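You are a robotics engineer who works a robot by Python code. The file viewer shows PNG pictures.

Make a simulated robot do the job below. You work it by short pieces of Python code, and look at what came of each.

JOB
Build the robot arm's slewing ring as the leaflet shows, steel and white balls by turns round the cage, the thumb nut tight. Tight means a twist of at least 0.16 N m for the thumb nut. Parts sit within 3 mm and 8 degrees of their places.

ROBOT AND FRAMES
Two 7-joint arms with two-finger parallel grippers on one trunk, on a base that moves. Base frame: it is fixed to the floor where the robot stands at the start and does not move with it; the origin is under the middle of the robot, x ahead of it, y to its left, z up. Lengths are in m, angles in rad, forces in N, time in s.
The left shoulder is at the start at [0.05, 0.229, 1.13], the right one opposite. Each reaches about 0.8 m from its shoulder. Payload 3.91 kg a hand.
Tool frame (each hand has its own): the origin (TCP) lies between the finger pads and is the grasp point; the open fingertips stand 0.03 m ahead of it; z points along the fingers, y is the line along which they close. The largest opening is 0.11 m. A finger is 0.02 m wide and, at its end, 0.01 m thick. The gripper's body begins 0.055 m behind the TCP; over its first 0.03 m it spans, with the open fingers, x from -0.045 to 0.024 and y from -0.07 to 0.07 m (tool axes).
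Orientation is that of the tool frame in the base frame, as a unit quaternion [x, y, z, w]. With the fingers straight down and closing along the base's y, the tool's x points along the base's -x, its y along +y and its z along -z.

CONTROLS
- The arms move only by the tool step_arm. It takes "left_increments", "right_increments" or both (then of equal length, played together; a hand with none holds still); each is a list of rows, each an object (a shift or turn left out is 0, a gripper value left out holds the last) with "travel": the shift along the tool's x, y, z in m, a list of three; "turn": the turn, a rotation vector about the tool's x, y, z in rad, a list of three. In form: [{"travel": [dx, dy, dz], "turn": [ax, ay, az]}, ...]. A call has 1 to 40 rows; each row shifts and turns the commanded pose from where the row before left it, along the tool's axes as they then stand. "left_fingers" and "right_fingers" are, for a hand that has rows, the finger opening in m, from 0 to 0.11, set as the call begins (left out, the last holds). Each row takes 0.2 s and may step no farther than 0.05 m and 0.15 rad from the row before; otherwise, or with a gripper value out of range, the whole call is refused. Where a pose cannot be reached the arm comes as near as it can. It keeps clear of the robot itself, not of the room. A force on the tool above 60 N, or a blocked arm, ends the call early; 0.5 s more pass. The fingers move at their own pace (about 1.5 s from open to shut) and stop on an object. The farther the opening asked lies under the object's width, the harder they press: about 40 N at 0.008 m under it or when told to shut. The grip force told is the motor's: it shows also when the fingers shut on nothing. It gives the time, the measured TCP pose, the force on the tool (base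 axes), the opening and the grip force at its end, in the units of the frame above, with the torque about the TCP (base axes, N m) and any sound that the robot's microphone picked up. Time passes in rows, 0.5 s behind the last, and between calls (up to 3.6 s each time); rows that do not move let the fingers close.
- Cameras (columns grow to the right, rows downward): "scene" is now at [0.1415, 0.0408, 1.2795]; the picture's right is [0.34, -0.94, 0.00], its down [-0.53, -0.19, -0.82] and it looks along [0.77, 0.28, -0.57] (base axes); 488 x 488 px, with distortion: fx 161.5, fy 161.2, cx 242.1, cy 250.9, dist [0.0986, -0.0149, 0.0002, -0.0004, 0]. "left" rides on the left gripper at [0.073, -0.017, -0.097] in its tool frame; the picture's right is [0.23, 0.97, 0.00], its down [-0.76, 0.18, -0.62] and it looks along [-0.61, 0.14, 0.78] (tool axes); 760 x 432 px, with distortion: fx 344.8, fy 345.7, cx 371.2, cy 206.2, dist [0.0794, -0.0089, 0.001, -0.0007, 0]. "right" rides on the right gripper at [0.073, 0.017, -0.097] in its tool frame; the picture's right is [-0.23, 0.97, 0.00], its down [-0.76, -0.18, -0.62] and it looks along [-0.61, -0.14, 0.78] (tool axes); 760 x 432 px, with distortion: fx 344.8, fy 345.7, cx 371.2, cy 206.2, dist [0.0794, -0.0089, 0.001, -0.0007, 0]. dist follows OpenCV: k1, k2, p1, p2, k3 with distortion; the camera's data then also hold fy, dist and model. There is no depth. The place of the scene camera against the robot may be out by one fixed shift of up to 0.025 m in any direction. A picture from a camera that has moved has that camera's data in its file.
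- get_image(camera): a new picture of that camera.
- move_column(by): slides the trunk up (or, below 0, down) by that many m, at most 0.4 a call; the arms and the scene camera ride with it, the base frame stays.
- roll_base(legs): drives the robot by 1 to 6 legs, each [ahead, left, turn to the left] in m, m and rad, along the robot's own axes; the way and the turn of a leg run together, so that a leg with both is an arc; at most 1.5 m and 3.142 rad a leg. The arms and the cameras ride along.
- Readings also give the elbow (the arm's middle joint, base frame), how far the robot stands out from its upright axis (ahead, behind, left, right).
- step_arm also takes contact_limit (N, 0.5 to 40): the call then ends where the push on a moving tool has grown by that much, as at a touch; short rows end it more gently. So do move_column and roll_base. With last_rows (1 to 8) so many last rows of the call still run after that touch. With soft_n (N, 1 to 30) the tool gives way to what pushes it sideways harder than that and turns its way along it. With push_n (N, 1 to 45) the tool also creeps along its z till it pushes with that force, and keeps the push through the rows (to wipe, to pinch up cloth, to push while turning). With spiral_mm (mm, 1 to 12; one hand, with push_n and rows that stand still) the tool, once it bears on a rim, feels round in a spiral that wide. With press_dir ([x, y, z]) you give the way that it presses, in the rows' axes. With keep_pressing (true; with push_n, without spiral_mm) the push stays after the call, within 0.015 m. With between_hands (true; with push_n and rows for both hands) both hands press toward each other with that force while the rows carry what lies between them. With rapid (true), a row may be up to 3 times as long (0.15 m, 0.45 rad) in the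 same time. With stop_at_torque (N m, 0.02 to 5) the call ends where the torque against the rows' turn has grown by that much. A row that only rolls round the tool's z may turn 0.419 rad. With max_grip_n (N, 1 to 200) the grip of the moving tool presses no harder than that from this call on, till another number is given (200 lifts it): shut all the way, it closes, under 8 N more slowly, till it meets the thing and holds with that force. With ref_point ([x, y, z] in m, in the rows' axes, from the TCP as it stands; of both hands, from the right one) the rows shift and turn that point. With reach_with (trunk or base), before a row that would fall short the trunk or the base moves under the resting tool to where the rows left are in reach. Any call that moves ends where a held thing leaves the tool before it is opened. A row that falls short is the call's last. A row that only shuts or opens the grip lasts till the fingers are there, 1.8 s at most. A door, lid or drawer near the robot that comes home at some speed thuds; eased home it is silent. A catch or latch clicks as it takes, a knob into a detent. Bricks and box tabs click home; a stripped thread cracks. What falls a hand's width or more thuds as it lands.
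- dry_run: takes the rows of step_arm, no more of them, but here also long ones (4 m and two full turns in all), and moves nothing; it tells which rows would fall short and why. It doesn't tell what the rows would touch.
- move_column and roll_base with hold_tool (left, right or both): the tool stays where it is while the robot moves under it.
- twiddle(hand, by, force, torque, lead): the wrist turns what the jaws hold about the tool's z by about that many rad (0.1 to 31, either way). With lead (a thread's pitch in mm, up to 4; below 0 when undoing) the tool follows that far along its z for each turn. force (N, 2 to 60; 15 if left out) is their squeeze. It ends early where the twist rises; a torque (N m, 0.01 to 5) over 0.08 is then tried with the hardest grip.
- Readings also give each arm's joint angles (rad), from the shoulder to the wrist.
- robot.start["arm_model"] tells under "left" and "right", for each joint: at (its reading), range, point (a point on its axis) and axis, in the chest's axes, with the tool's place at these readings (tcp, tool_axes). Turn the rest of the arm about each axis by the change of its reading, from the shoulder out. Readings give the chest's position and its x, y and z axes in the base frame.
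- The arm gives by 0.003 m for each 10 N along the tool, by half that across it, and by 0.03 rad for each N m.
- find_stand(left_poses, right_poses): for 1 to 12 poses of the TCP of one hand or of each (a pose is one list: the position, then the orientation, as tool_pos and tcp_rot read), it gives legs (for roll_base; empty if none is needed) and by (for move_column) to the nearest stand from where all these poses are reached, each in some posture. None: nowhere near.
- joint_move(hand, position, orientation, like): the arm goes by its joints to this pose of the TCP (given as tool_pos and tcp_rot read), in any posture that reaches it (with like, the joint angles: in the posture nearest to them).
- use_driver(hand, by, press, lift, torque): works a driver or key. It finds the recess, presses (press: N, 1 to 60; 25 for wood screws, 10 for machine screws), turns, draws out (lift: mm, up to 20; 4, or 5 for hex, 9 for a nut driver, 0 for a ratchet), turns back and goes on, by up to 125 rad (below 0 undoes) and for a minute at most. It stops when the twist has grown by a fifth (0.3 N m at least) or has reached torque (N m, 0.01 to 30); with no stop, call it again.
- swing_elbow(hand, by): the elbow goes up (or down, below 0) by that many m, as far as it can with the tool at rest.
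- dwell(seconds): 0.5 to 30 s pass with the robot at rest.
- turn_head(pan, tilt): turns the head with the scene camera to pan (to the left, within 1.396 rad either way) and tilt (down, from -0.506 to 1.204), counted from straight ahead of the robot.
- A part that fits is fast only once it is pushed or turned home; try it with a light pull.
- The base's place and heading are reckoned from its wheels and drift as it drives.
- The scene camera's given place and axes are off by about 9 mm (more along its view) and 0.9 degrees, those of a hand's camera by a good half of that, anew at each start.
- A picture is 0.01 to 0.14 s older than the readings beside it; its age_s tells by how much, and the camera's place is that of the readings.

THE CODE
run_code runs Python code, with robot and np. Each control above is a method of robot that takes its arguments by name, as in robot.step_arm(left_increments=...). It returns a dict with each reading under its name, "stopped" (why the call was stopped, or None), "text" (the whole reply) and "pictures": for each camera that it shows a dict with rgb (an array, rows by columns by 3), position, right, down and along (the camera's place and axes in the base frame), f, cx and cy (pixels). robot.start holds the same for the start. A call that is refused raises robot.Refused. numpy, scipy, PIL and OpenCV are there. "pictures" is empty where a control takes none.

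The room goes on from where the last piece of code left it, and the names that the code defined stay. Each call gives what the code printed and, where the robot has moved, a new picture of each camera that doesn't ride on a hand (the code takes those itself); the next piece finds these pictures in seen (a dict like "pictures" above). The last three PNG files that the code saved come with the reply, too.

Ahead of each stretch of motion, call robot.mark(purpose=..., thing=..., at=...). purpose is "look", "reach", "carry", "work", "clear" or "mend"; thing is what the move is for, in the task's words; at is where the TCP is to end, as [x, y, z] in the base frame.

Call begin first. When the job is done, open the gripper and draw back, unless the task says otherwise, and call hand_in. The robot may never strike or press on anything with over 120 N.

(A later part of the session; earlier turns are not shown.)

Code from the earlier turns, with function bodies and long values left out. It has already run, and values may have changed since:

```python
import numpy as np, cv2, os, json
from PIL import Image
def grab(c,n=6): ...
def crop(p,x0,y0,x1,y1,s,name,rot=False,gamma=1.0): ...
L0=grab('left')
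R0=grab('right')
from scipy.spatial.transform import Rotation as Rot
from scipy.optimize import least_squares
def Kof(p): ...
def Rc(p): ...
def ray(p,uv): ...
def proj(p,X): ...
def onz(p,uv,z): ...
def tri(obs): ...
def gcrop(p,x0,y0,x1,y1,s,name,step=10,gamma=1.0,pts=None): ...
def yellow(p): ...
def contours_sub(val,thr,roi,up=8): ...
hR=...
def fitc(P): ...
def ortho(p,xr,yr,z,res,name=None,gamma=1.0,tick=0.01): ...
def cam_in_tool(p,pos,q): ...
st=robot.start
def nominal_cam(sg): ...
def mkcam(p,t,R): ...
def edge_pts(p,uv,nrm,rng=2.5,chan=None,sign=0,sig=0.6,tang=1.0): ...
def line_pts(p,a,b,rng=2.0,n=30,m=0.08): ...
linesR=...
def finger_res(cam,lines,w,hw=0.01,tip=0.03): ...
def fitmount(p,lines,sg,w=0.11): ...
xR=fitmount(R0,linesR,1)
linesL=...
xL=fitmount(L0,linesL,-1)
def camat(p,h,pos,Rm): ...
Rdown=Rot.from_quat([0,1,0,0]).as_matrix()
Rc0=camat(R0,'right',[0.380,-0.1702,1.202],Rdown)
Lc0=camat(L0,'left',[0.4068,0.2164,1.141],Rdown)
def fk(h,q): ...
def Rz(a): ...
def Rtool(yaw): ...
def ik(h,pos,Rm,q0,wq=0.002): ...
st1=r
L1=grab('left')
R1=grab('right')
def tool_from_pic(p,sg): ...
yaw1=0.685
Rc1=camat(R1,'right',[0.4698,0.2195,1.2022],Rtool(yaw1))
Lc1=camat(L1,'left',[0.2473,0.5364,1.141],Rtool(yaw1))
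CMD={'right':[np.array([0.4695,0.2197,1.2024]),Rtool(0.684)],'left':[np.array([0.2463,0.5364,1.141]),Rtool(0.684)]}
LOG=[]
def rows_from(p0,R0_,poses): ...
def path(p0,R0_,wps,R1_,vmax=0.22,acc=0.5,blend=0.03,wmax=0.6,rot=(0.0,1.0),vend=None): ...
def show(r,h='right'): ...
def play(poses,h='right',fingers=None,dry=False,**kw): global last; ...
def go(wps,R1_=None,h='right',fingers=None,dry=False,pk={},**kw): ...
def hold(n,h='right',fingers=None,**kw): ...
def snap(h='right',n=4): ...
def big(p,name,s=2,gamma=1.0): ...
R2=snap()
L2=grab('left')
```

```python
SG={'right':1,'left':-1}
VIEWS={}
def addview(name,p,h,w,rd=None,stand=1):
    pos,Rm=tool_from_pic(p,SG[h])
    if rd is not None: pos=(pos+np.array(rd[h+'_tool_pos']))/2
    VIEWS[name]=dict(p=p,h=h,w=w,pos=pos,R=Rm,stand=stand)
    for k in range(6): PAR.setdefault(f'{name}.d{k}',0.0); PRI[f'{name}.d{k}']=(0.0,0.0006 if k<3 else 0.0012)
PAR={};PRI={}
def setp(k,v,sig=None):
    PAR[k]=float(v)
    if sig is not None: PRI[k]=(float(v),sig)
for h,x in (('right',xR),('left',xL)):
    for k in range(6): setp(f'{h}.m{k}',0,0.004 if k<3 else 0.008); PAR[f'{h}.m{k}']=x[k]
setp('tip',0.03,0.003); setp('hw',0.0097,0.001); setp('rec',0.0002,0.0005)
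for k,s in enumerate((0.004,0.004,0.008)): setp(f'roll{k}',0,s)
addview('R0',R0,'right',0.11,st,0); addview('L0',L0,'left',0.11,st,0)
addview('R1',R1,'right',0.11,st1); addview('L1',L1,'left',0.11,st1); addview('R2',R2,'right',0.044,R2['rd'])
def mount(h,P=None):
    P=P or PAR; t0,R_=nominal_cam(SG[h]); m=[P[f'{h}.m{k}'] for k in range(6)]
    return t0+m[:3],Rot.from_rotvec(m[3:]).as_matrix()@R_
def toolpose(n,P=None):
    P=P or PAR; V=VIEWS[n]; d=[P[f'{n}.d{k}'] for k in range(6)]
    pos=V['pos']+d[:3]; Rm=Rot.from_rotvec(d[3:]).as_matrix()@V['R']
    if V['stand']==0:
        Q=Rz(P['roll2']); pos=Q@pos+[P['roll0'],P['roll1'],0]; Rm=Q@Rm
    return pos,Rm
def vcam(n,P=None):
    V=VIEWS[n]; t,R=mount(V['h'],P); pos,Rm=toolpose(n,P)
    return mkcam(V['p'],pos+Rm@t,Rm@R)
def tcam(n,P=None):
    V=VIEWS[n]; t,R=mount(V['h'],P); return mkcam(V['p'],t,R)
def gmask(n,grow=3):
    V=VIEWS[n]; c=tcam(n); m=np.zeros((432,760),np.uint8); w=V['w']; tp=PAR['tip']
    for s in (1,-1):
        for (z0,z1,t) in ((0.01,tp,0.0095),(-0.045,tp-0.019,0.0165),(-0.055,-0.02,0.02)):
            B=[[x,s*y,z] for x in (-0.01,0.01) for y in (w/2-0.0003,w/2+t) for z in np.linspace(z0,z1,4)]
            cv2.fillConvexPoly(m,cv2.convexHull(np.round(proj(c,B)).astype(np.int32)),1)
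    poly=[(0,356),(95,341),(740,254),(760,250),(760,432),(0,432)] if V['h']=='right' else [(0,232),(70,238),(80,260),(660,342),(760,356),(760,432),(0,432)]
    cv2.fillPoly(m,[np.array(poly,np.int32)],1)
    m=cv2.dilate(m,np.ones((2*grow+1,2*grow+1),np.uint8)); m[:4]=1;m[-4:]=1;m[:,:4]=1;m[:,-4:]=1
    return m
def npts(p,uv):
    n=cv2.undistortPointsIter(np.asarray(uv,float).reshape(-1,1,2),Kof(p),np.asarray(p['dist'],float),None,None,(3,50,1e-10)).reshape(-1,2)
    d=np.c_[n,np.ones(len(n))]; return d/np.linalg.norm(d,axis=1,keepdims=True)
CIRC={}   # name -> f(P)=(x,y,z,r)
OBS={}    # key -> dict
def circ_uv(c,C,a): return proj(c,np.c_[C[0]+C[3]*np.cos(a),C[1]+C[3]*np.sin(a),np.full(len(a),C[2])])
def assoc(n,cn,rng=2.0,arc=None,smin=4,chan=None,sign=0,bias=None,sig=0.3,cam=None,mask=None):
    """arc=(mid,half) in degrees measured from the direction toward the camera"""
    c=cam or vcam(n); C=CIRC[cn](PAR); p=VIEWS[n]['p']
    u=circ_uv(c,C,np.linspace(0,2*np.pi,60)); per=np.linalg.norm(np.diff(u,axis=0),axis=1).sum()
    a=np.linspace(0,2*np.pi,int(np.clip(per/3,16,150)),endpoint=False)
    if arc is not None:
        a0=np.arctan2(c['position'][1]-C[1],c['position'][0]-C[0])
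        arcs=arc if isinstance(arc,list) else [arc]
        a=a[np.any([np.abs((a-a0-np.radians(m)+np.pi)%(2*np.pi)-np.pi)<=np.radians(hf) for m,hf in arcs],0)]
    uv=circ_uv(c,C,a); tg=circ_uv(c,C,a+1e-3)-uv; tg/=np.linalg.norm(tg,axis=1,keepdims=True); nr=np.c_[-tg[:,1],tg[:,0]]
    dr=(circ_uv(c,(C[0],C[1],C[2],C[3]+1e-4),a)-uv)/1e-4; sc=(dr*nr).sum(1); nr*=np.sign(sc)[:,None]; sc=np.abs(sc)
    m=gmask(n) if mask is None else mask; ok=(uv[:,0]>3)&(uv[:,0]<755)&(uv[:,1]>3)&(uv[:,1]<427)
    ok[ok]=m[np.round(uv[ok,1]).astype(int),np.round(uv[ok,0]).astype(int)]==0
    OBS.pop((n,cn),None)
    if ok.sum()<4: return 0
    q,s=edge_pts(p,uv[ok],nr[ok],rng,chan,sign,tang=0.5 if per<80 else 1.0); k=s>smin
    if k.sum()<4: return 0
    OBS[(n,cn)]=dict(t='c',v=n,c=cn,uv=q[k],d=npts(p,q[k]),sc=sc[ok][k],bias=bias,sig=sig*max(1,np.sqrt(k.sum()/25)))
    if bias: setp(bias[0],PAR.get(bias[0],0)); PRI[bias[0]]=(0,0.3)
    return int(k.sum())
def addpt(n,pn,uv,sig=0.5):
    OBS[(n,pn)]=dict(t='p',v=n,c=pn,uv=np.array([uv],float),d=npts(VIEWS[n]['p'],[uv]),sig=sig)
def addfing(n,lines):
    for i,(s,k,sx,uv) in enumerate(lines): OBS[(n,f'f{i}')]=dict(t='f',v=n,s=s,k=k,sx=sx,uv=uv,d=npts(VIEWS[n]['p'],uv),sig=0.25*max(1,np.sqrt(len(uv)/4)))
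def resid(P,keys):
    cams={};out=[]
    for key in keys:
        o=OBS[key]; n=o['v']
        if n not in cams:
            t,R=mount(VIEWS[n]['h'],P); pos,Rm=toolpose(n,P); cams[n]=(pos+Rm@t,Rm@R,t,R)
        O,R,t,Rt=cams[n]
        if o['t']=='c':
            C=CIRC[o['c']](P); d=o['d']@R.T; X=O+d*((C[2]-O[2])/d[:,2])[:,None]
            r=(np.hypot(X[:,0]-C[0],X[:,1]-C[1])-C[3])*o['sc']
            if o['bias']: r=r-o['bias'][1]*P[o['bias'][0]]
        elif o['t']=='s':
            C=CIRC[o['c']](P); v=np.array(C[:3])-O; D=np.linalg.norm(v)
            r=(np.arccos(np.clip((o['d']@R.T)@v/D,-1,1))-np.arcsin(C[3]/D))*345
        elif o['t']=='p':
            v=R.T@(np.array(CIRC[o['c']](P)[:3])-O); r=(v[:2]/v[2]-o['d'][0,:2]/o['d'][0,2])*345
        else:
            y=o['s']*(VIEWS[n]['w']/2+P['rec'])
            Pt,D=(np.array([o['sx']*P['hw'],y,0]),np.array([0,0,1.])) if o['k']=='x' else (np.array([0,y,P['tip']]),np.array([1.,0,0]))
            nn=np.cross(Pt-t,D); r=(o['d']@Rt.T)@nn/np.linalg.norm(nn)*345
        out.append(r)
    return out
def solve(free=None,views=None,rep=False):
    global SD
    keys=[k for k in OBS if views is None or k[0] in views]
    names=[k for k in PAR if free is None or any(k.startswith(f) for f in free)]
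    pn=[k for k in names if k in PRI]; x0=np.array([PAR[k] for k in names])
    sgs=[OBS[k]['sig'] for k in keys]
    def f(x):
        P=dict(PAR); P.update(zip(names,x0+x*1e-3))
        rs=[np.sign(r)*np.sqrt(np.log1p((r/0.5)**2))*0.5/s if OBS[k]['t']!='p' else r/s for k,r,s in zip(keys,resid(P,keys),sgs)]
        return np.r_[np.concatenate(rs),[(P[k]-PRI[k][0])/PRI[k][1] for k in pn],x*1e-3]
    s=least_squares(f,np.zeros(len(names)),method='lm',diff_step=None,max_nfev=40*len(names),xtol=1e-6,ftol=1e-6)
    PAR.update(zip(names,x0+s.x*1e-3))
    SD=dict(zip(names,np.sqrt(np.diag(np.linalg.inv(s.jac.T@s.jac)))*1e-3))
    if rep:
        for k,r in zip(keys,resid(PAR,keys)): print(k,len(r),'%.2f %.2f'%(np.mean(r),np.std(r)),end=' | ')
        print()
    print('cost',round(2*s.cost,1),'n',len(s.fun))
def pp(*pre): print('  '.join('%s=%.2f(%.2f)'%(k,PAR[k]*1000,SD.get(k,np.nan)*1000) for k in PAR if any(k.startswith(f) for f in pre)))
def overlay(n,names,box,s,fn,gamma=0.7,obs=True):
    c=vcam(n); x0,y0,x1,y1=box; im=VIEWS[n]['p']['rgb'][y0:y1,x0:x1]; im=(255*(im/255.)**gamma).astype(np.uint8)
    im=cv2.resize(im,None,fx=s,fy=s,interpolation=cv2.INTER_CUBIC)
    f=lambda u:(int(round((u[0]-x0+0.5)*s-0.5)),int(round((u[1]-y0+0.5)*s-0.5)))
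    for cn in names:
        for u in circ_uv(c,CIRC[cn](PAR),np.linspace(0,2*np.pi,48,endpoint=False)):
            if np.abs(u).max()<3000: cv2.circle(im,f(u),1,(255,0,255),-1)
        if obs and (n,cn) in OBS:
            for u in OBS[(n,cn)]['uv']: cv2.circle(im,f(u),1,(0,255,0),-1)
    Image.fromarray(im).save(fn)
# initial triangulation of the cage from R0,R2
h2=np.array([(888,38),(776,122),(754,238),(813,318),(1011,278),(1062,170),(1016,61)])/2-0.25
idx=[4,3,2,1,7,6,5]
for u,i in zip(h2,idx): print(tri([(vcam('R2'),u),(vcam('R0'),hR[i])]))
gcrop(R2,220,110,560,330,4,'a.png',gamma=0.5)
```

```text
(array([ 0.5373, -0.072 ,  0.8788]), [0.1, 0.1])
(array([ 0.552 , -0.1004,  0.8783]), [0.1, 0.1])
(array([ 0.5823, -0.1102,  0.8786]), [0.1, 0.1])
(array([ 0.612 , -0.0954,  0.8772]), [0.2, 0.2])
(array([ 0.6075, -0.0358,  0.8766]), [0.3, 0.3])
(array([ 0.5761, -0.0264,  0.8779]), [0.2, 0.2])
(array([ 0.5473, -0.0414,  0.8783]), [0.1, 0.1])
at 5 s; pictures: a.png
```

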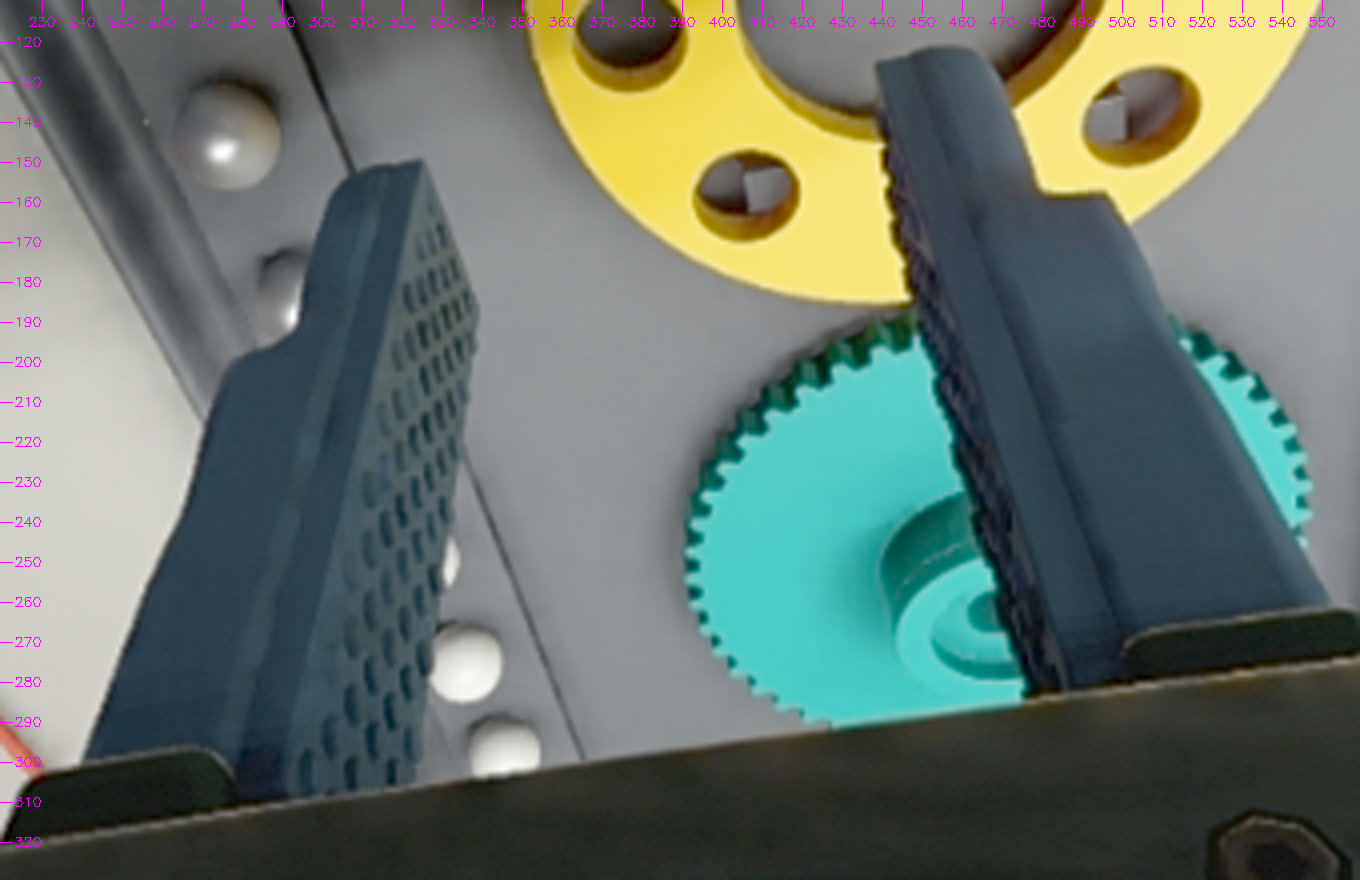

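```python
for k,v in dict(x=0.5796,y=-0.0684,z=0.8783,ro=0.0552,ri=0.0265,rp=0.0418,rh=0.0086,ph=np.radians(4.9),t=0.006).items(): setp('cage.'+k,v)
def defcage(pre):
    CIRC[pre+'O']=lambda P:(P[pre+'.x'],P[pre+'.y'],P[pre+'.z'],P['cage.ro'])
    CIRC[pre+'I']=lambda P:(P[pre+'.x'],P[pre+'.y'],P[pre+'.z'],P['cage.ri'])
    CIRC[pre+'Ib']=lambda P:(P[pre+'.x'],P[pre+'.y'],P[pre+'.z']-P['cage.t'],P['cage.ri'])
    for i in range(8):
        CIRC[pre+f'H{i}']=lambda P,i=i:(P[pre+'.x']+P['cage.rp']*np.cos(P[pre+'.ph']+i*np.pi/4),P[pre+'.y']+P['cage.rp']*np.sin(P[pre+'.ph']+i*np.pi/4),P[pre+'.z'],P['cage.rh'])
defcage('cage')
def lum(p): return p['rgbf']@np.array([0.3,0.59,0.11])
def assoc_cage(n,pre='cage',rng=2.0,**kw):
    ch=lum(VIEWS[n]['p']); b=n+'.b'
    assoc(n,pre+'O',rng,chan=ch,sign=-1,bias=(b,1),smin=10,**kw); assoc(n,pre+'I',rng,chan=ch,sign=1,bias=(b,-1),smin=10,**kw)
    for i in range(8): assoc(n,pre+f'H{i}',rng,chan=ch,sign=1,bias=(b,-1),smin=10,**kw)
addfing('R0',linesR); addfing('L0',linesL[1:])
addfing('R2',[(-1,'x',1,line_pts(R2,(325,149.5),(290,305))),(-1,'t',0,line_pts(R2,(325,149.5),(339,188),m=0.15)),(1,'x',1,line_pts(R2,(438.7,125.5),(486,280),rng=1.5))])
addfing('L1',[(-1,'x',1,line_pts(L1,(221,109.5),(96,257),rng=3))])
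for n in ('R0','L0','R1','R2'): assoc_cage(n,rng=3.5)
for i,(X,obs) in enumerate([((0.401,0.449,0.872),[('L1',(186,54.3)),('R1',(593.2,45.3)),('L0',(594.5,78))]),((0.572,0.402,0.872),[('L1',(45.3,117.6)),('R1',(464,153)),('L0',(477.7,201))]),((0.462,0.34,0.872),[('R1',(475.5,56.5)),('L0',(467,114))])]):
    for k in range(3): setp(f'scr{i}.{k}',X[k])
    CIRC[f'scr{i}']=lambda P,i=i:[P[f'scr{i}.{k}'] for k in range(3)]
    for n,uv in obs: addpt(n,f'scr{i}',uv,0.7)
import time; t0=time.time()
solve()
for n in ('R0','L0','R1','R2'): assoc_cage(n,rng=1.5)
solve(rep=True); print(time.time()-t0)
pp('right','left','tip','hw','rec','roll'); pp('cage'); pp('scr'); pp('R0','R1','R2','L0','L1')
overlay('R2',['cageO','cageI','cageIb']+[f'cageH{i}' for i in range(8)],(340,0,580,200),5,'a.png')
```

```text
cost 126.4 n 1527
('R0', 'f0') 30 0.10 0.11 | ('R0', 'f1') 30 -0.03 0.08 | ('R0', 'f2') 30 -0.10 0.06 | ('R0', 'f3') 30 -0.07 0.16 | ('R0', 'f4') 29 0.07 0.09 | ('R0', 'f5') 29 -0.03 0.14 | ('L0', 'f0') 23 0.26 0.14 | ('L0', 'f1') 30 -0.01 0.07 | ('L0', 'f2') 30 -0.08 0.08 | ('L0', 'f3') 30 0.07 0.11 | ('L0', 'f4') 30 0.00 0.09 | ('R2', 'f0') 30 -0.12 0.39 | ('R2', 'f1') 30 0.15 0.09 | ('R2', 'f2') 14 -0.13 0.50 | ('L1', 'f0') 30 -0.20 0.08 | ('L1', 'scr0') 2 0.03 0.07 | ('R1', 'scr0') 2 -0.23 0.04 | ('L0', 'scr0') 2 0.12 0.11 | ('L1', 'scr1') 2 0.09 0.14 | ('R1', 'scr1') 2 -0.30 0.01 | ('L0', 'scr1') 2 0.11 0.13 | ('R1', 'scr2') 2 -0.03 0.01 | ('L0', 'scr2') 2 0.03 0.01 | ('R0', 'cageO') 71 -0.04 0.08 | ('R0', 'cageI') 38 0.03 0.08 | ('R0', 'cageH0') 16 -0.01 0.10 | ('R0', 'cageH1') 16 -0.04 0.06 | ('R0', 'cageH2') 13 -0.02 0.07 | ('R0', 'cageH3') 16 0.00 0.12 | ('R0', 'cageH4') 16 -0.02 0.10 | ('R0', 'cageH5') 16 0.01 0.07 | ('R0', 'cageH6') 16 -0.01 0.11 | ('R0', 'cageH7') 16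 -0.04 0.10 | ('L0', 'cageO') 66 0.00 0.08 | ('L0', 'cageI') 55 -0.01 0.11 | ('L0', 'cageH0') 6 -0.08 0.09 | ('L0', 'cageH2') 9 0.02 0.04 | ('L0', 'cageH3') 18 -0.04 0.09 | ('L0', 'cageH4') 20 0.01 0.09 | ('L0', 'cageH5') 20 0.04 0.08 | ('L0', 'cageH6') 18 0.01 0.08 | ('L0', 'cageH7') 17 -0.01 0.08 | ('R1', 'cageO') 50 -0.01 0.09 | ('R1', 'cageH0') 20 -0.01 0.07 | ('R1', 'cageH1') 19 -0.01 0.07 | ('R2', 'cageO') 103 0.03 0.14 | ('R2', 'cageI') 84 -0.01 0.14 | ('R2', 'cageH1') 18 -0.02 0.06 | ('R2', 'cageH2') 34 0.02 0.09 | ('R2', 'cageH3') 39 0.04 0.10 | ('R2', 'cageH4') 31 0.05 0.08 | ('R2', 'cageH5') 35 -0.02 0.14 | ('R2', 'cageH6') 29 -0.09 0.24 | ('R2', 'cageH7') 26 -0.01 0.09 | 
cost 117.7 n 1514
4.162817001342773
right.m0=-0.40(0.13)  right.m1=-4.54(0.11)  right.m2=2.17(2.06)  right.m3=9.44(0.59)  right.m4=-5.11(1.14)  right.m5=5.98(0.83)  left.m0=-0.73(0.15)  left.m1=1.99(0.21)  left.m2=1.54(2.06)  left.m3=-5.63(0.88)  left.m4=3.89(1.39)  left.m5=-1.69(1.42)  tip=27.86(2.06)  hw=9.83(0.03)  rec=0.59(0.06)  roll0=-0.79(0.73)  roll1=-1.86(1.08)  roll2=0.84(1.61)
cage.x=578.55(0.56)  cage.y=-68.90(0.50)  cage.z=881.94(2.17)  cage.ro=55.67(0.12)  cage.ri=26.46(0.08)  cage.rp=41.91(0.08)  cage.rh=8.47(0.05)  cage.ph=84.00(1.27)  cage.t=6.00(1000.00)
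scr0.0=400.88(0.76)  scr0.1=450.39(0.86)  scr0.2=873.70(2.53)  scr1.0=572.97(1.35)  scr1.1=403.59(0.92)  scr1.2=872.99(2.67)  scr2.0=463.68(1.50)  scr2.1=341.43(2.20)  scr2.2=872.50(5.77)
R0.d0=-0.04(0.51)  R0.d1=0.33(0.54)  R0.d2=0.37(0.50)  R0.d3=0.64(1.05)  R0.d4=-0.27(1.06)  R0.d5=-0.07(1.06)  L0.d0=0.03(0.51)  L0.d1=-0.37(0.54)  L0.d2=0.05(0.44)  L0.d3=0.47(0.98)  L0.d4=0.46(1.08)  L0.d5=0.25(1.09)  R1.d0=0.08(0.49)  R1.d1=0.29(0.51)  R1.d2=-0.44(0.46)  R1.d3=0.14(1.00)  R1.d4=-0.07(1.08)  R1.d5=0.52(0.98)  L1.d0=0.16(0.56)  L1.d1=0.11(0.58)  L1.d2=0.12(0.58)  L1.d3=0.06(1.19)  L1.d4=-0.31(1.14)  L1.d5=0.19(1.18)  R2.d0=-0.23(0.49)  R2.d1=-0.36(0.51)  R2.d2=-0.10(0.45)  R2.d3=-0.48(0.92)  R2.d4=-0.32(1.04)  R2.d5=-0.05(0.99)  R0.b=227.19(40.41)  L0.b=132.56(51.80)  R1.b=208.20(64.50)  R2.b=147.48(92.11)
at 5 s; pictures: a.png
```

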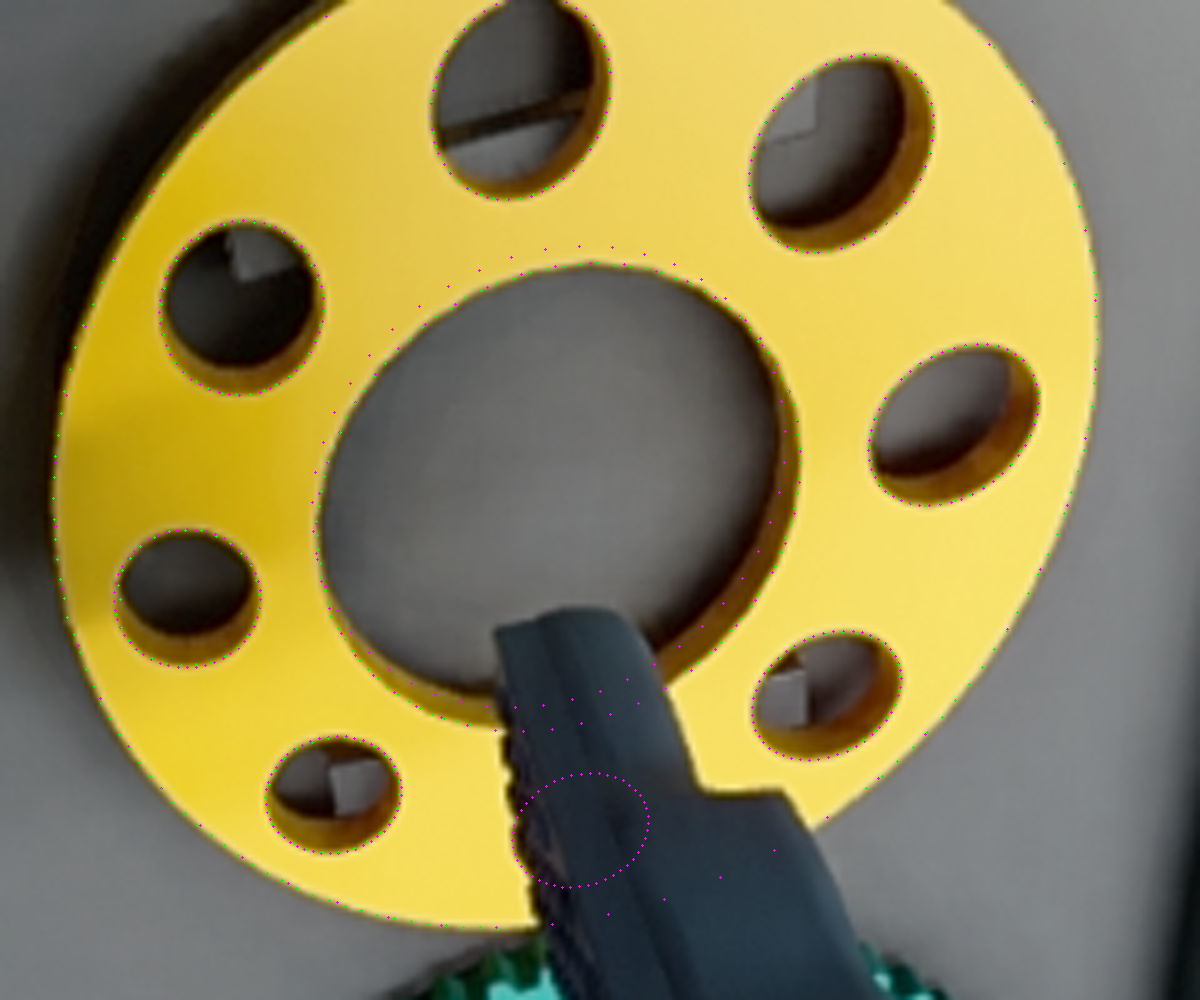

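```python
setp('tip',0.0275,0.00005)
PAR['cage.t']=0.0072
assoc('R2','cageIb',2.0,arc=(180,75),smin=5,chan=VIEWS['R2']['p']['rgbf'][...,0],sign=1)
assoc('L0','cageIb',1.5,arc=(180,60),smin=5,chan=VIEWS['L0']['p']['rgbf'][...,0],sign=1)
solve(); pp('cage','scr')
print('post top',tri([(vcam('L1'),(64.8,117.8)),(vcam('L0'),(553.8,182.7))]))
for z in (0.886,0.890,0.894):
    a=fitc(onz(vcam('L1'),np.array([(207,380),(260,280),(350,238),(400,228),(560,255),(700,315),(850,450),(945,660),(950,760),(910,810),(780,853),(620,832),(500,780),(300,620),(225,480)])/6-0.5,z))
    b=fitc(onz(vcam('L0'),np.array([(342,800),(365,715),(450,580),(600,490),(770,450),(900,470),(990,545),(1018,650),(990,760),(880,885),(760,960),(670,995)])/7-0.5+[440,50],z))
    print(z,a,b)
gcrop(R1,450,25,615,170,8,'a.png',gamma=0.6)
```

```text
cost 121.4 n 1558
cage.x=578.56(0.56)  cage.y=-68.91(0.50)  cage.z=882.29(0.71)  cage.ro=55.70(0.12)  cage.ri=26.42(0.07)  cage.rp=41.91(0.08)  cage.rh=8.45(0.05)  cage.ph=84.03(1.27)  cage.t=7.73(0.12)  scr0.0=400.88(0.76)  scr0.1=450.40(0.86)  scr0.2=874.04(1.49)  scr1.0=572.97(1.35)  scr1.1=403.61(0.92)  scr1.2=873.31(1.72)  scr2.0=463.70(1.50)  scr2.1=341.45(2.20)  scr2.2=872.79(5.40)
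post top (array([0.4873, 0.4275, 0.9446]), [0.0, 0.0])
0.886 (array([0.4939, 0.4256]), np.float64(0.10243820201950996), np.float64(0.0007050467406133431)) (array([0.4902, 0.4325]), np.float64(0.10299563004515908), np.float64(0.0005003175686405504))
0.89 (array([0.4905, 0.4262]), np.float64(0.10126999221299708), np.float64(0.0006970063562626207)) (array([0.4884, 0.4298]), np.float64(0.10182128068429014), np.float64(0.0004946129808176998))
0.894 (array([0.4872, 0.4268]), np.float64(0.10010178240648908), np.float64(0.0006889659719118966)) (array([0.4866, 0.4272]), np.float64(0.10064693132343906), np.float64(0.0004889083929948661))
at 5 s; pictures: a.png
```

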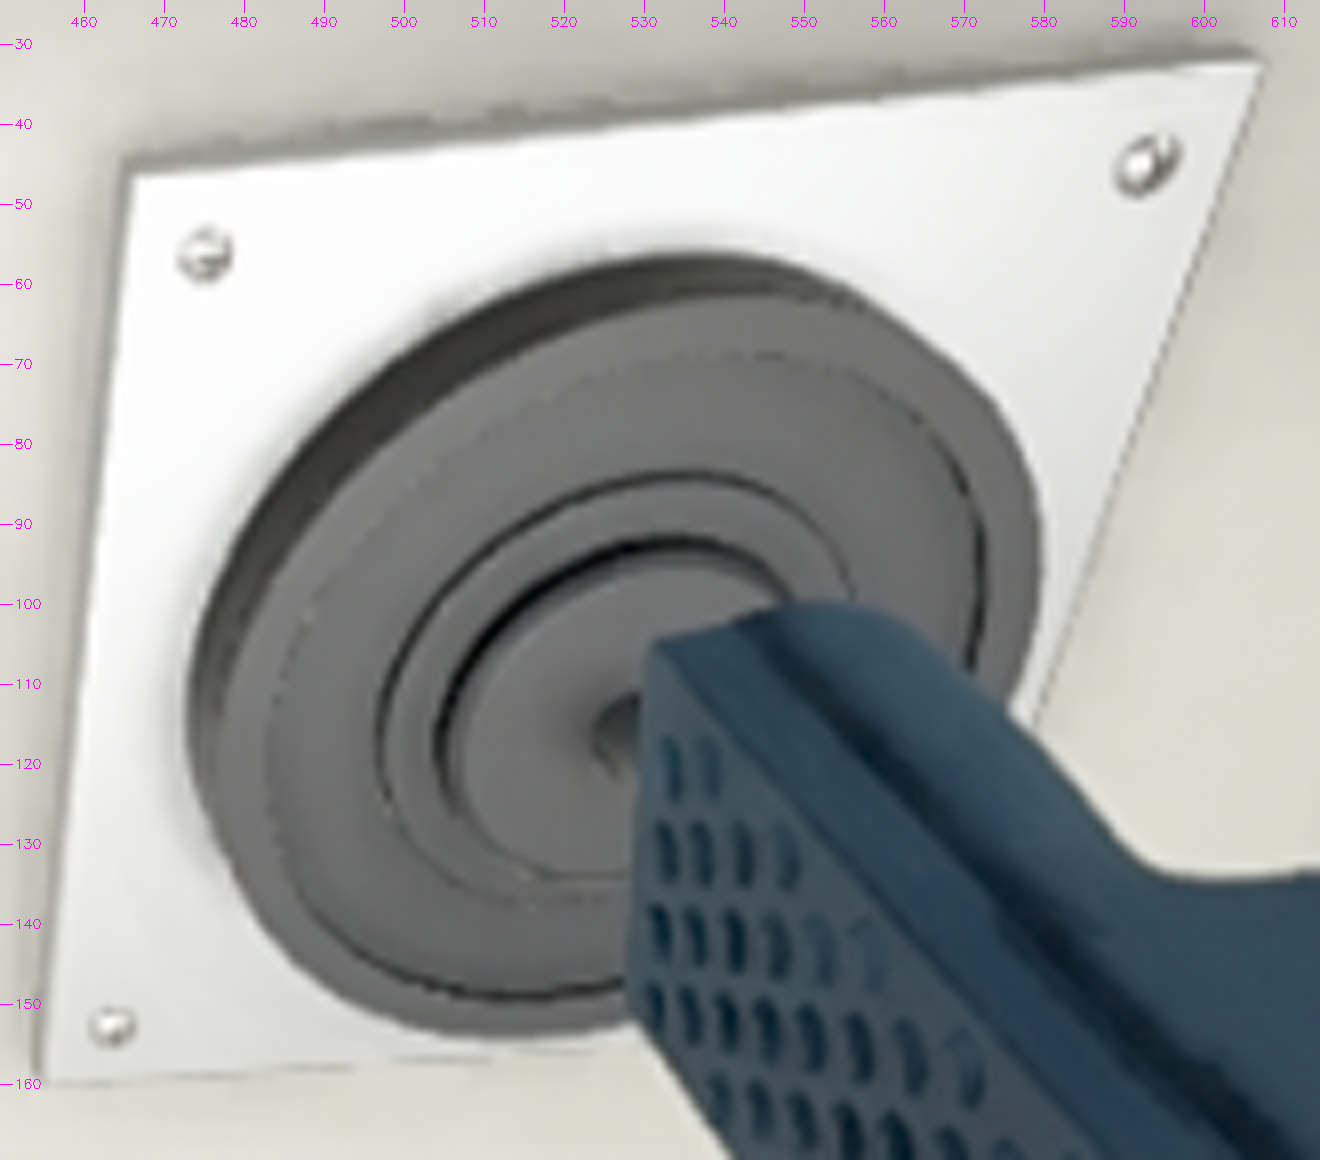

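```python
for k,v in dict(x=0.487,y=0.4272,zp=0.873,zl=0.8935,ro=0.0583,rgo=0.0503,rgi=0.0338,gd=0.002,rb=0.026,zb=0.9005,rbt=0.0245,zs=0.935,rs=0.006,zt=0.9446,rt=0.003).items(): setp('base.'+k,v)
def bc(z,r): return lambda P:(P['base.x'],P['base.y'],z(P) if callable(z) else P['base.'+z],P['base.'+r])
CIRC.update(bOb=bc('zp','ro'),bOt=bc('zl','ro'),bGo=bc('zl','rgo'),bGob=bc(lambda P:P['base.zl']-P['base.gd'],'rgo'),bGi=bc('zl','rgi'),bGib=bc(lambda P:P['base.zl']-P['base.gd'],'rgi'),
            bBb=bc('zl','rb'),bBt=bc('zb','rbt'),bPb=bc('zb','rs'),bPs=bc('zs','rs'),bT=bc('zt','rt'))
BN=['bOb','bOt','bGo','bGob','bGi','bGib','bBb','bBt','bPb','bPs','bT']
overlay('L1',BN,(10,10,200,160),7,'a.png',0.6); overlay('L0',BN,(460,85,610,205),8,'b.png',0.6)
```

```text
at 5 s; pictures: a.png, b.png
```

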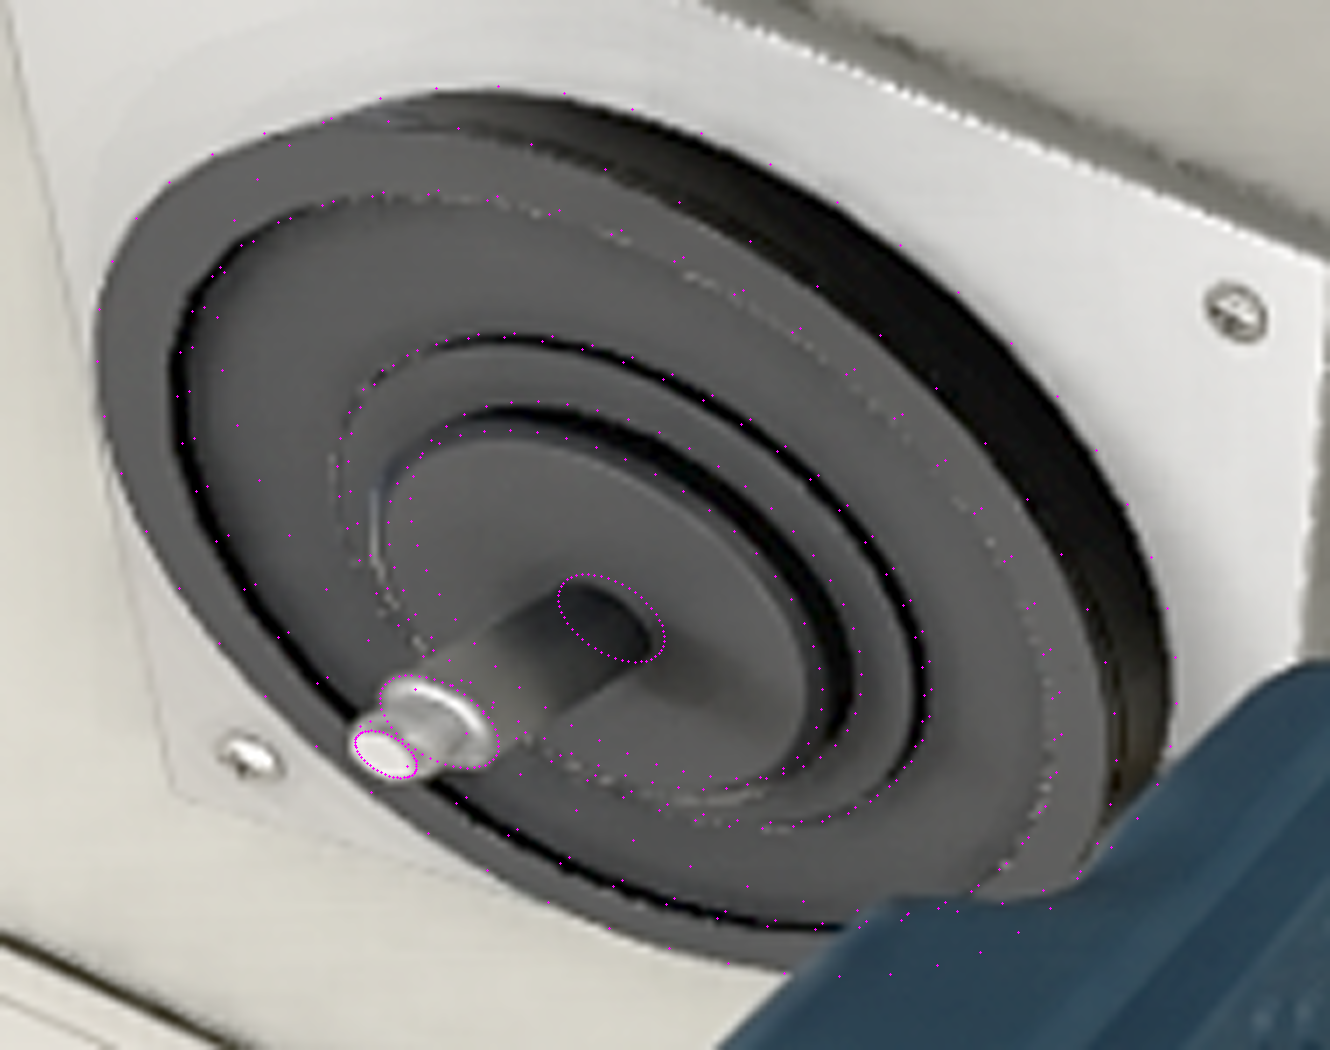

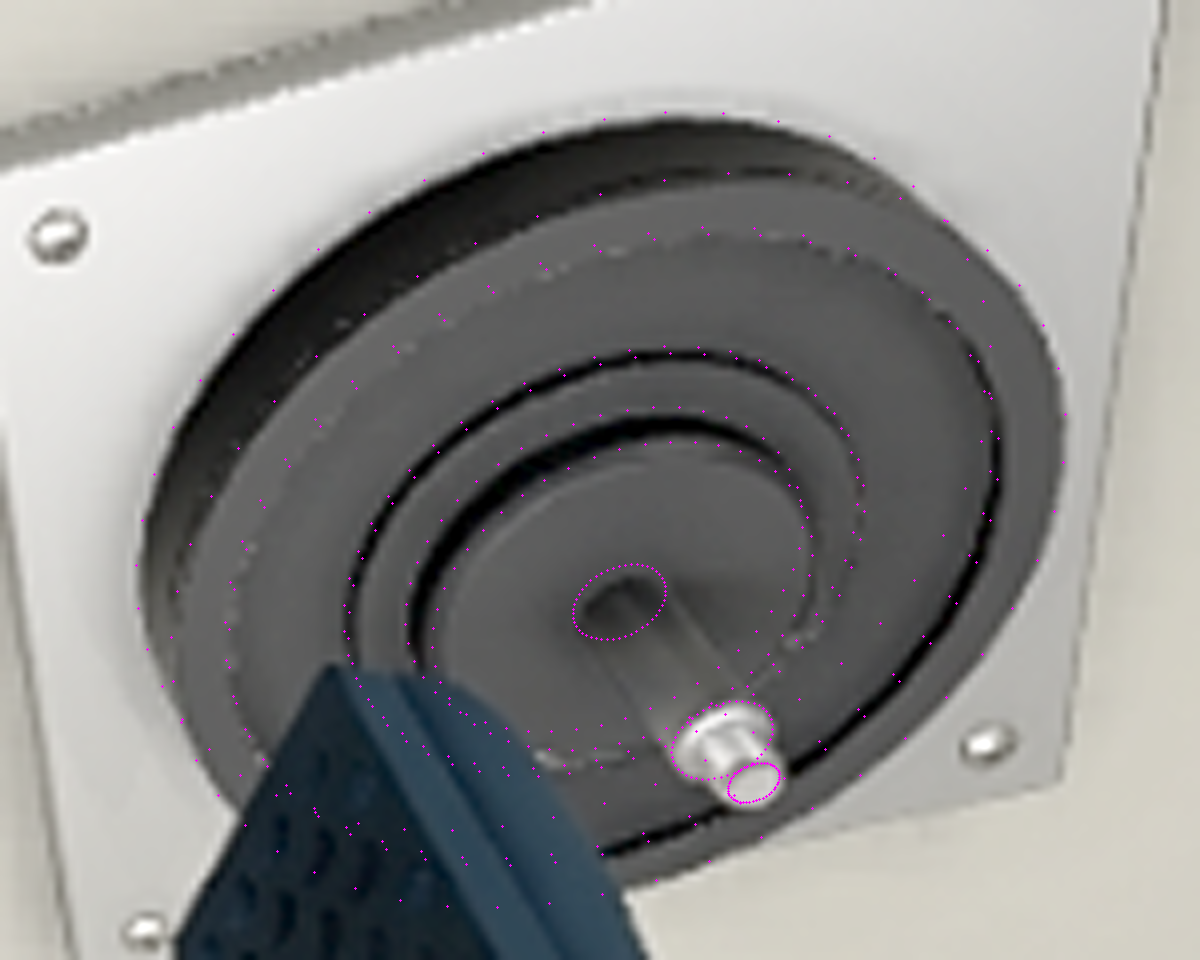

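```python
PAR.update({'base.rb':0.025,'base.rbt':0.023,'base.zb':0.9015,'base.ro':0.058,'base.rgo':0.05,'base.rgi':0.034})
def assoc_base(n,rng=1.2,boss=True,**kw):
    ch=lum(VIEWS[n]['p']); b=n+'.b'
    assoc(n,'bOb',rng,arc=(0,75),chan=ch,sign=1,bias=(b,-1),smin=15,**kw)
    assoc(n,'bOt',rng,arc=(180,85),chan=ch,sign=1,bias=(b,-1),smin=15,**kw)
    CIRC['bOt2']=CIRC['bOt']; assoc(n,'bOt2',rng,arc=(0,45),chan=ch,sign=-1,smin=4,sig=0.5,**kw)
    assoc(n,'bGo',rng,arc=(180,60),chan=ch,sign=1,smin=4,sig=0.5,**kw); assoc(n,'bGob',rng,arc=(180,50),chan=ch,sign=-1,smin=4,sig=0.5,**kw)
    assoc(n,'bGi',rng,arc=(0,55),chan=ch,sign=-1,smin=4,sig=0.5,**kw); assoc(n,'bGib',rng,arc=(0,50),chan=ch,sign=1,smin=4,sig=0.5,**kw)
    if boss:
        assoc(n,'bBb',rng,arc=(0,65),chan=ch,sign=1,smin=4,**kw); assoc(n,'bBt',rng,arc=(0,65),chan=ch,sign=-1,smin=2,sig=0.5,**kw)
setp('base.rbt',0.023,0.001); setp('base.zs',0.935,0.002); setp('base.rs',0.006,0.001); setp('base.rt',0.003,0.001)
CIRC['ptop']=lambda P:[P['base.x'],P['base.y'],P['base.zt']]
addpt('L1','ptop',(64.8,117.8)); addpt('L0','ptop',(553.8,182.7))
for it in range(2):
    for n in ('L0','L1','R1'): assoc_base(n,1.5 if it==0 else 1.0)
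    solve()
pp('base'); pp('cage'); pp('right','left','rec')
overlay('L1',BN,(10,10,200,160),7,'a.png',0.6)
```

```text
cost 180.5 n 2146
cost 183.4 n 2212
base.x=487.08(0.70)  base.y=427.00(0.59)  base.zp=873.31(1.09)  base.zl=895.02(1.02)  base.ro=57.91(0.15)  base.rgo=50.57(0.16)  base.rgi=33.29(0.12)  base.gd=3.87(0.13)  base.rb=25.78(0.09)  base.zb=901.99(1.13)  base.rbt=23.41(0.31)  base.zs=935.00(2.00)  base.rs=6.00(1.00)  base.zt=945.05(0.99)  base.rt=3.00(1.00)
cage.x=578.54(0.54)  cage.y=-68.94(0.49)  cage.z=882.29(0.69)  cage.ro=55.71(0.11)  cage.ri=26.41(0.07)  cage.rp=41.91(0.08)  cage.rh=8.44(0.04)  cage.ph=84.05(1.19)  cage.t=7.71(0.11)
right.m0=-0.40(0.13)  right.m1=-4.53(0.11)  right.m2=1.82(0.20)  right.m3=9.49(0.58)  right.m4=-5.08(1.07)  right.m5=6.04(0.81)  left.m0=-0.72(0.13)  left.m1=1.99(0.18)  left.m2=1.19(0.19)  left.m3=-5.63(0.73)  left.m4=3.73(1.15)  left.m5=-1.69(1.26)  rec=0.59(0.06)
at 5 s; pictures: a.png
```

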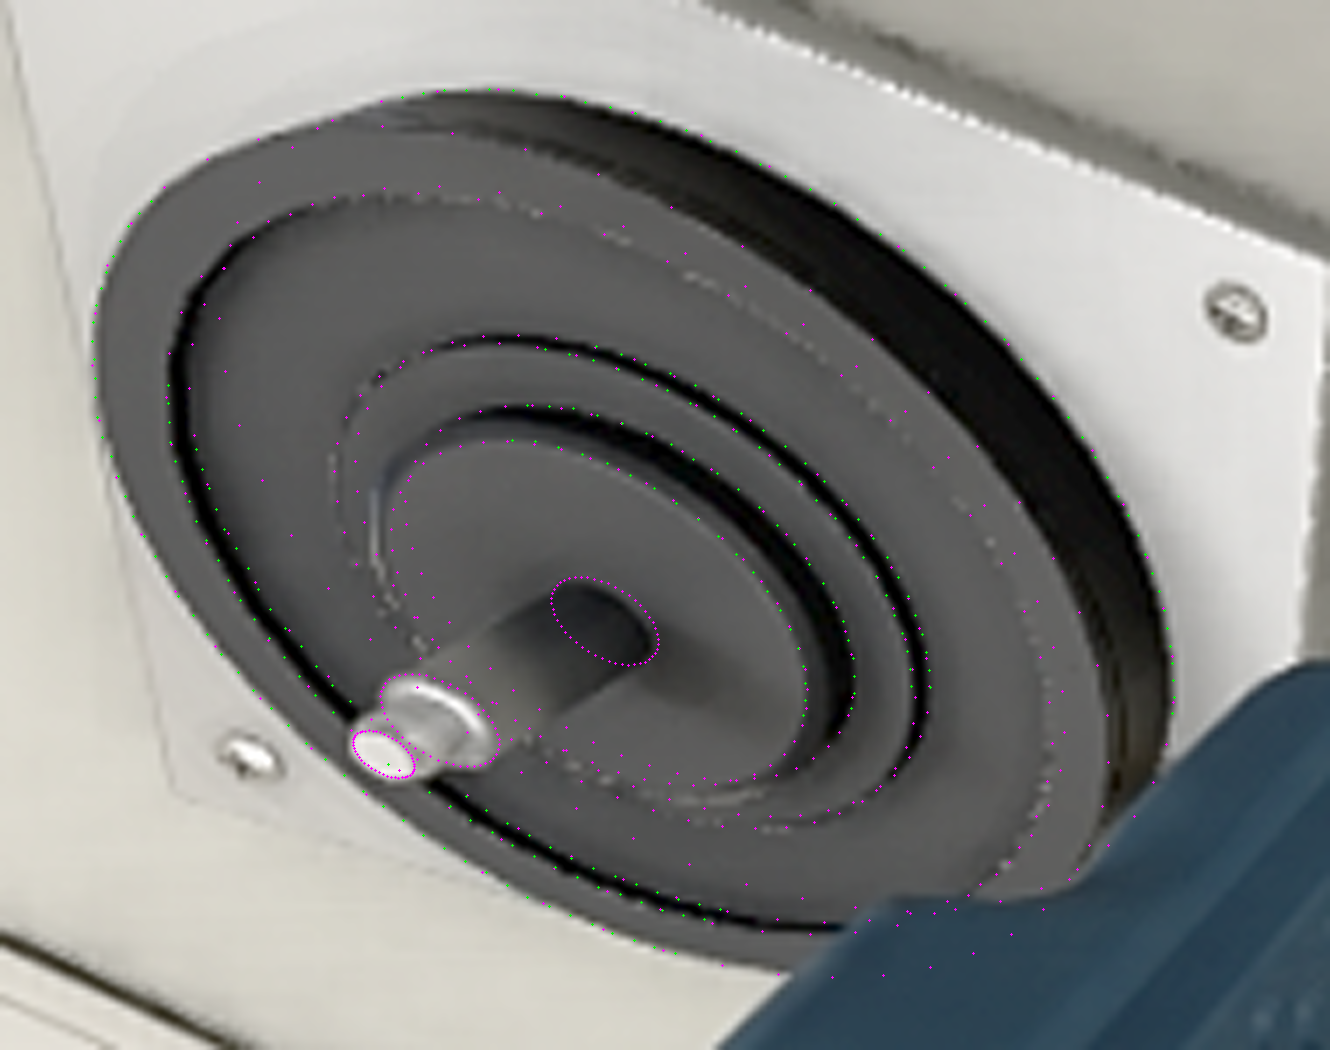

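```python
TIP=0.0275
def unit(a): return np.array([np.cos(a),np.sin(a),0])
yw=PAR['cage.ph']
g=np.array([PAR['cage.x'],PAR['cage.y'],PAR['cage.z']-0.004+TIP])+0.0401*unit(yw-np.pi/2)
off=toolpose('R2')[0]-CMD['right'][0]; print(g,off)
gc=g-np.array([0.0007,0.001,0])
robot.mark(purpose='reach',thing='cage',at=g.round(4).tolist())
r=go([gc+[0,0,0.035],gc],Rtool(yw),pk=dict(vmax=0.1,acc=0.25,blend=0.02))
R3=snap(); addview('R3',R3,'right',0.044,R3['rd'])
for rng in (4,1.5):
    assoc_cage('R3',rng=rng); solve(['R3'],['R3'])
pos,Rm=toolpose('R3'); print('tool',pos,'err',(pos-g)*1000,Rot.from_matrix(Rm@CMD['right'][1].T).as_rotvec())
overlay('R3',['cageO','cageI']+[f'cageH{i}' for i in range(8)],(200,0,700,300),3,'a.png')
```

```text
[ 0.5819 -0.1089  0.9058] [ 0.0009  0.0015 -0.0003]
t 7.0 stop None pos [ 0.5811 -0.1083  0.9053] d(mm) [-0.1  1.6 -0.5] drot [ 0.002  0.    -0.   ] F [0.5, 0.9, 0.0] T [-0.02, -0.06, -0.03] w 0.0438 gf 0.1
   q [1.78, 1.941, -1.84, 2.089, -1.669, 1.543, -2.381] elbow [0.3671, -0.32, 1.1075] chest z 1.1309
   >> right joints allow a turn about the tool's z of: [5.411, -0.524]
cost 99.1 n 510
cost 65.9 n 508
tool [ 0.5813 -0.1084  0.9053] err [-0.574   0.4737 -0.4706] [ 0.0043  0.0002 -0.0005]
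at 7 s; pictures: scene, a.png
```

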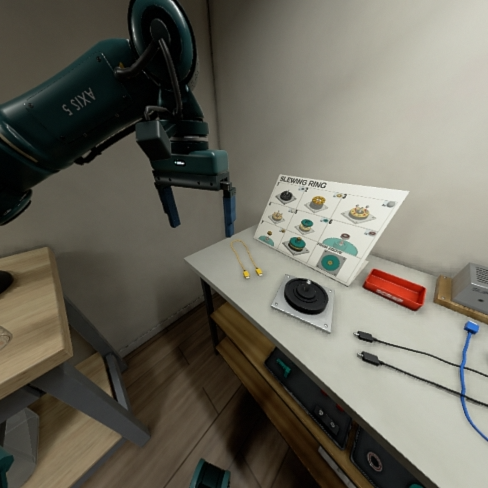

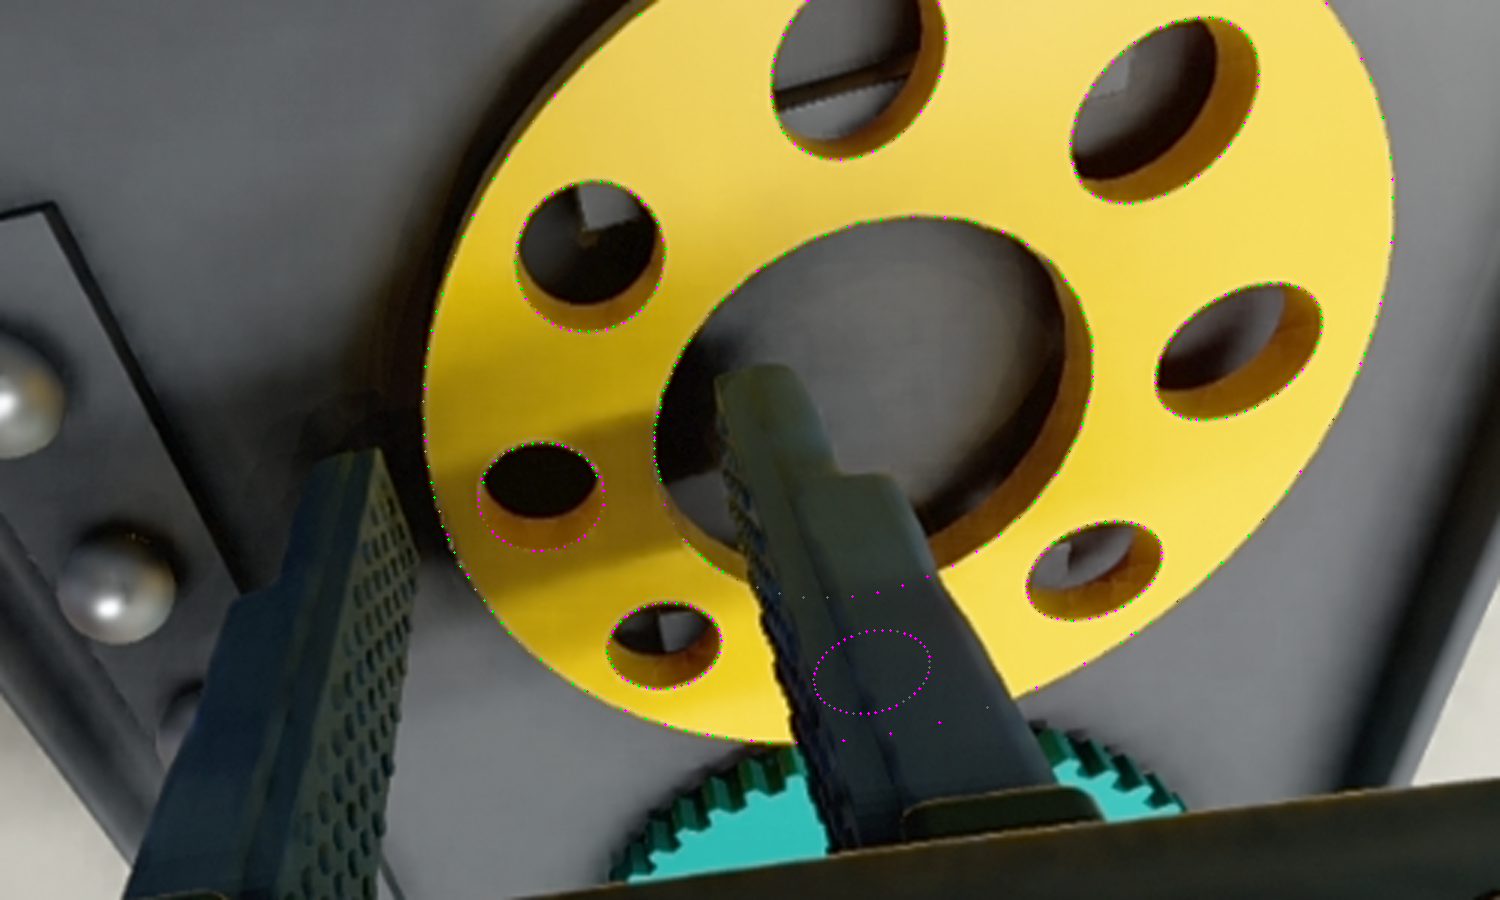

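```python
for it in range(1):
    assoc_cage('R3',rng=1.2); solve()
pp('cage'); pp('right','rec'); pp('base')
r=hold(1,fingers=0.0,max_grip_n=25)
R4=snap(); big(R4,'a.png',gamma=0.7)
```

```text
cost 244.1 n 2719
cage.x=578.32(0.42)  cage.y=-68.84(0.37)  cage.z=882.64(0.53)  cage.ro=55.62(0.09)  cage.ri=26.45(0.05)  cage.rp=41.88(0.07)  cage.rh=8.48(0.03)  cage.ph=83.75(1.03)  cage.t=7.81(0.09)
right.m0=-0.38(0.12)  right.m1=-4.57(0.10)  right.m2=1.85(0.19)  right.m3=9.19(0.53)  right.m4=-5.42(0.85)  right.m5=5.94(0.79)  rec=0.59(0.06)
base.x=487.14(0.66)  base.y=426.94(0.58)  base.zp=873.24(1.07)  base.zl=895.06(1.00)  base.ro=57.95(0.14)  base.rgo=50.55(0.16)  base.rgi=33.32(0.11)  base.gd=3.87(0.13)  base.rb=25.80(0.09)  base.zb=901.99(1.12)  base.rbt=23.41(0.31)  base.zs=935.00(2.00)  base.rs=6.00(1.00)  base.zt=945.05(0.98)  base.rt=3.00(1.00)
t 7.9 stop None pos [ 0.5816 -0.1084  0.9049] d(mm) [ 0.4  1.5 -0.9] drot [ 0.002  0.002 -0.   ] F [-0.6, 0.0, 0.2] T [0.01, 0.01, -0.02] w 0.0304 gf 22.9
   q [1.778, 1.941, -1.838, 2.089, -1.669, 1.545, -2.381] elbow [0.3671, -0.32, 1.1075] chest z 1.1309
   >> right joints allow a turn about the tool's z of: [5.411, -0.524]
at 8 s; pictures: scene, a.png
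```

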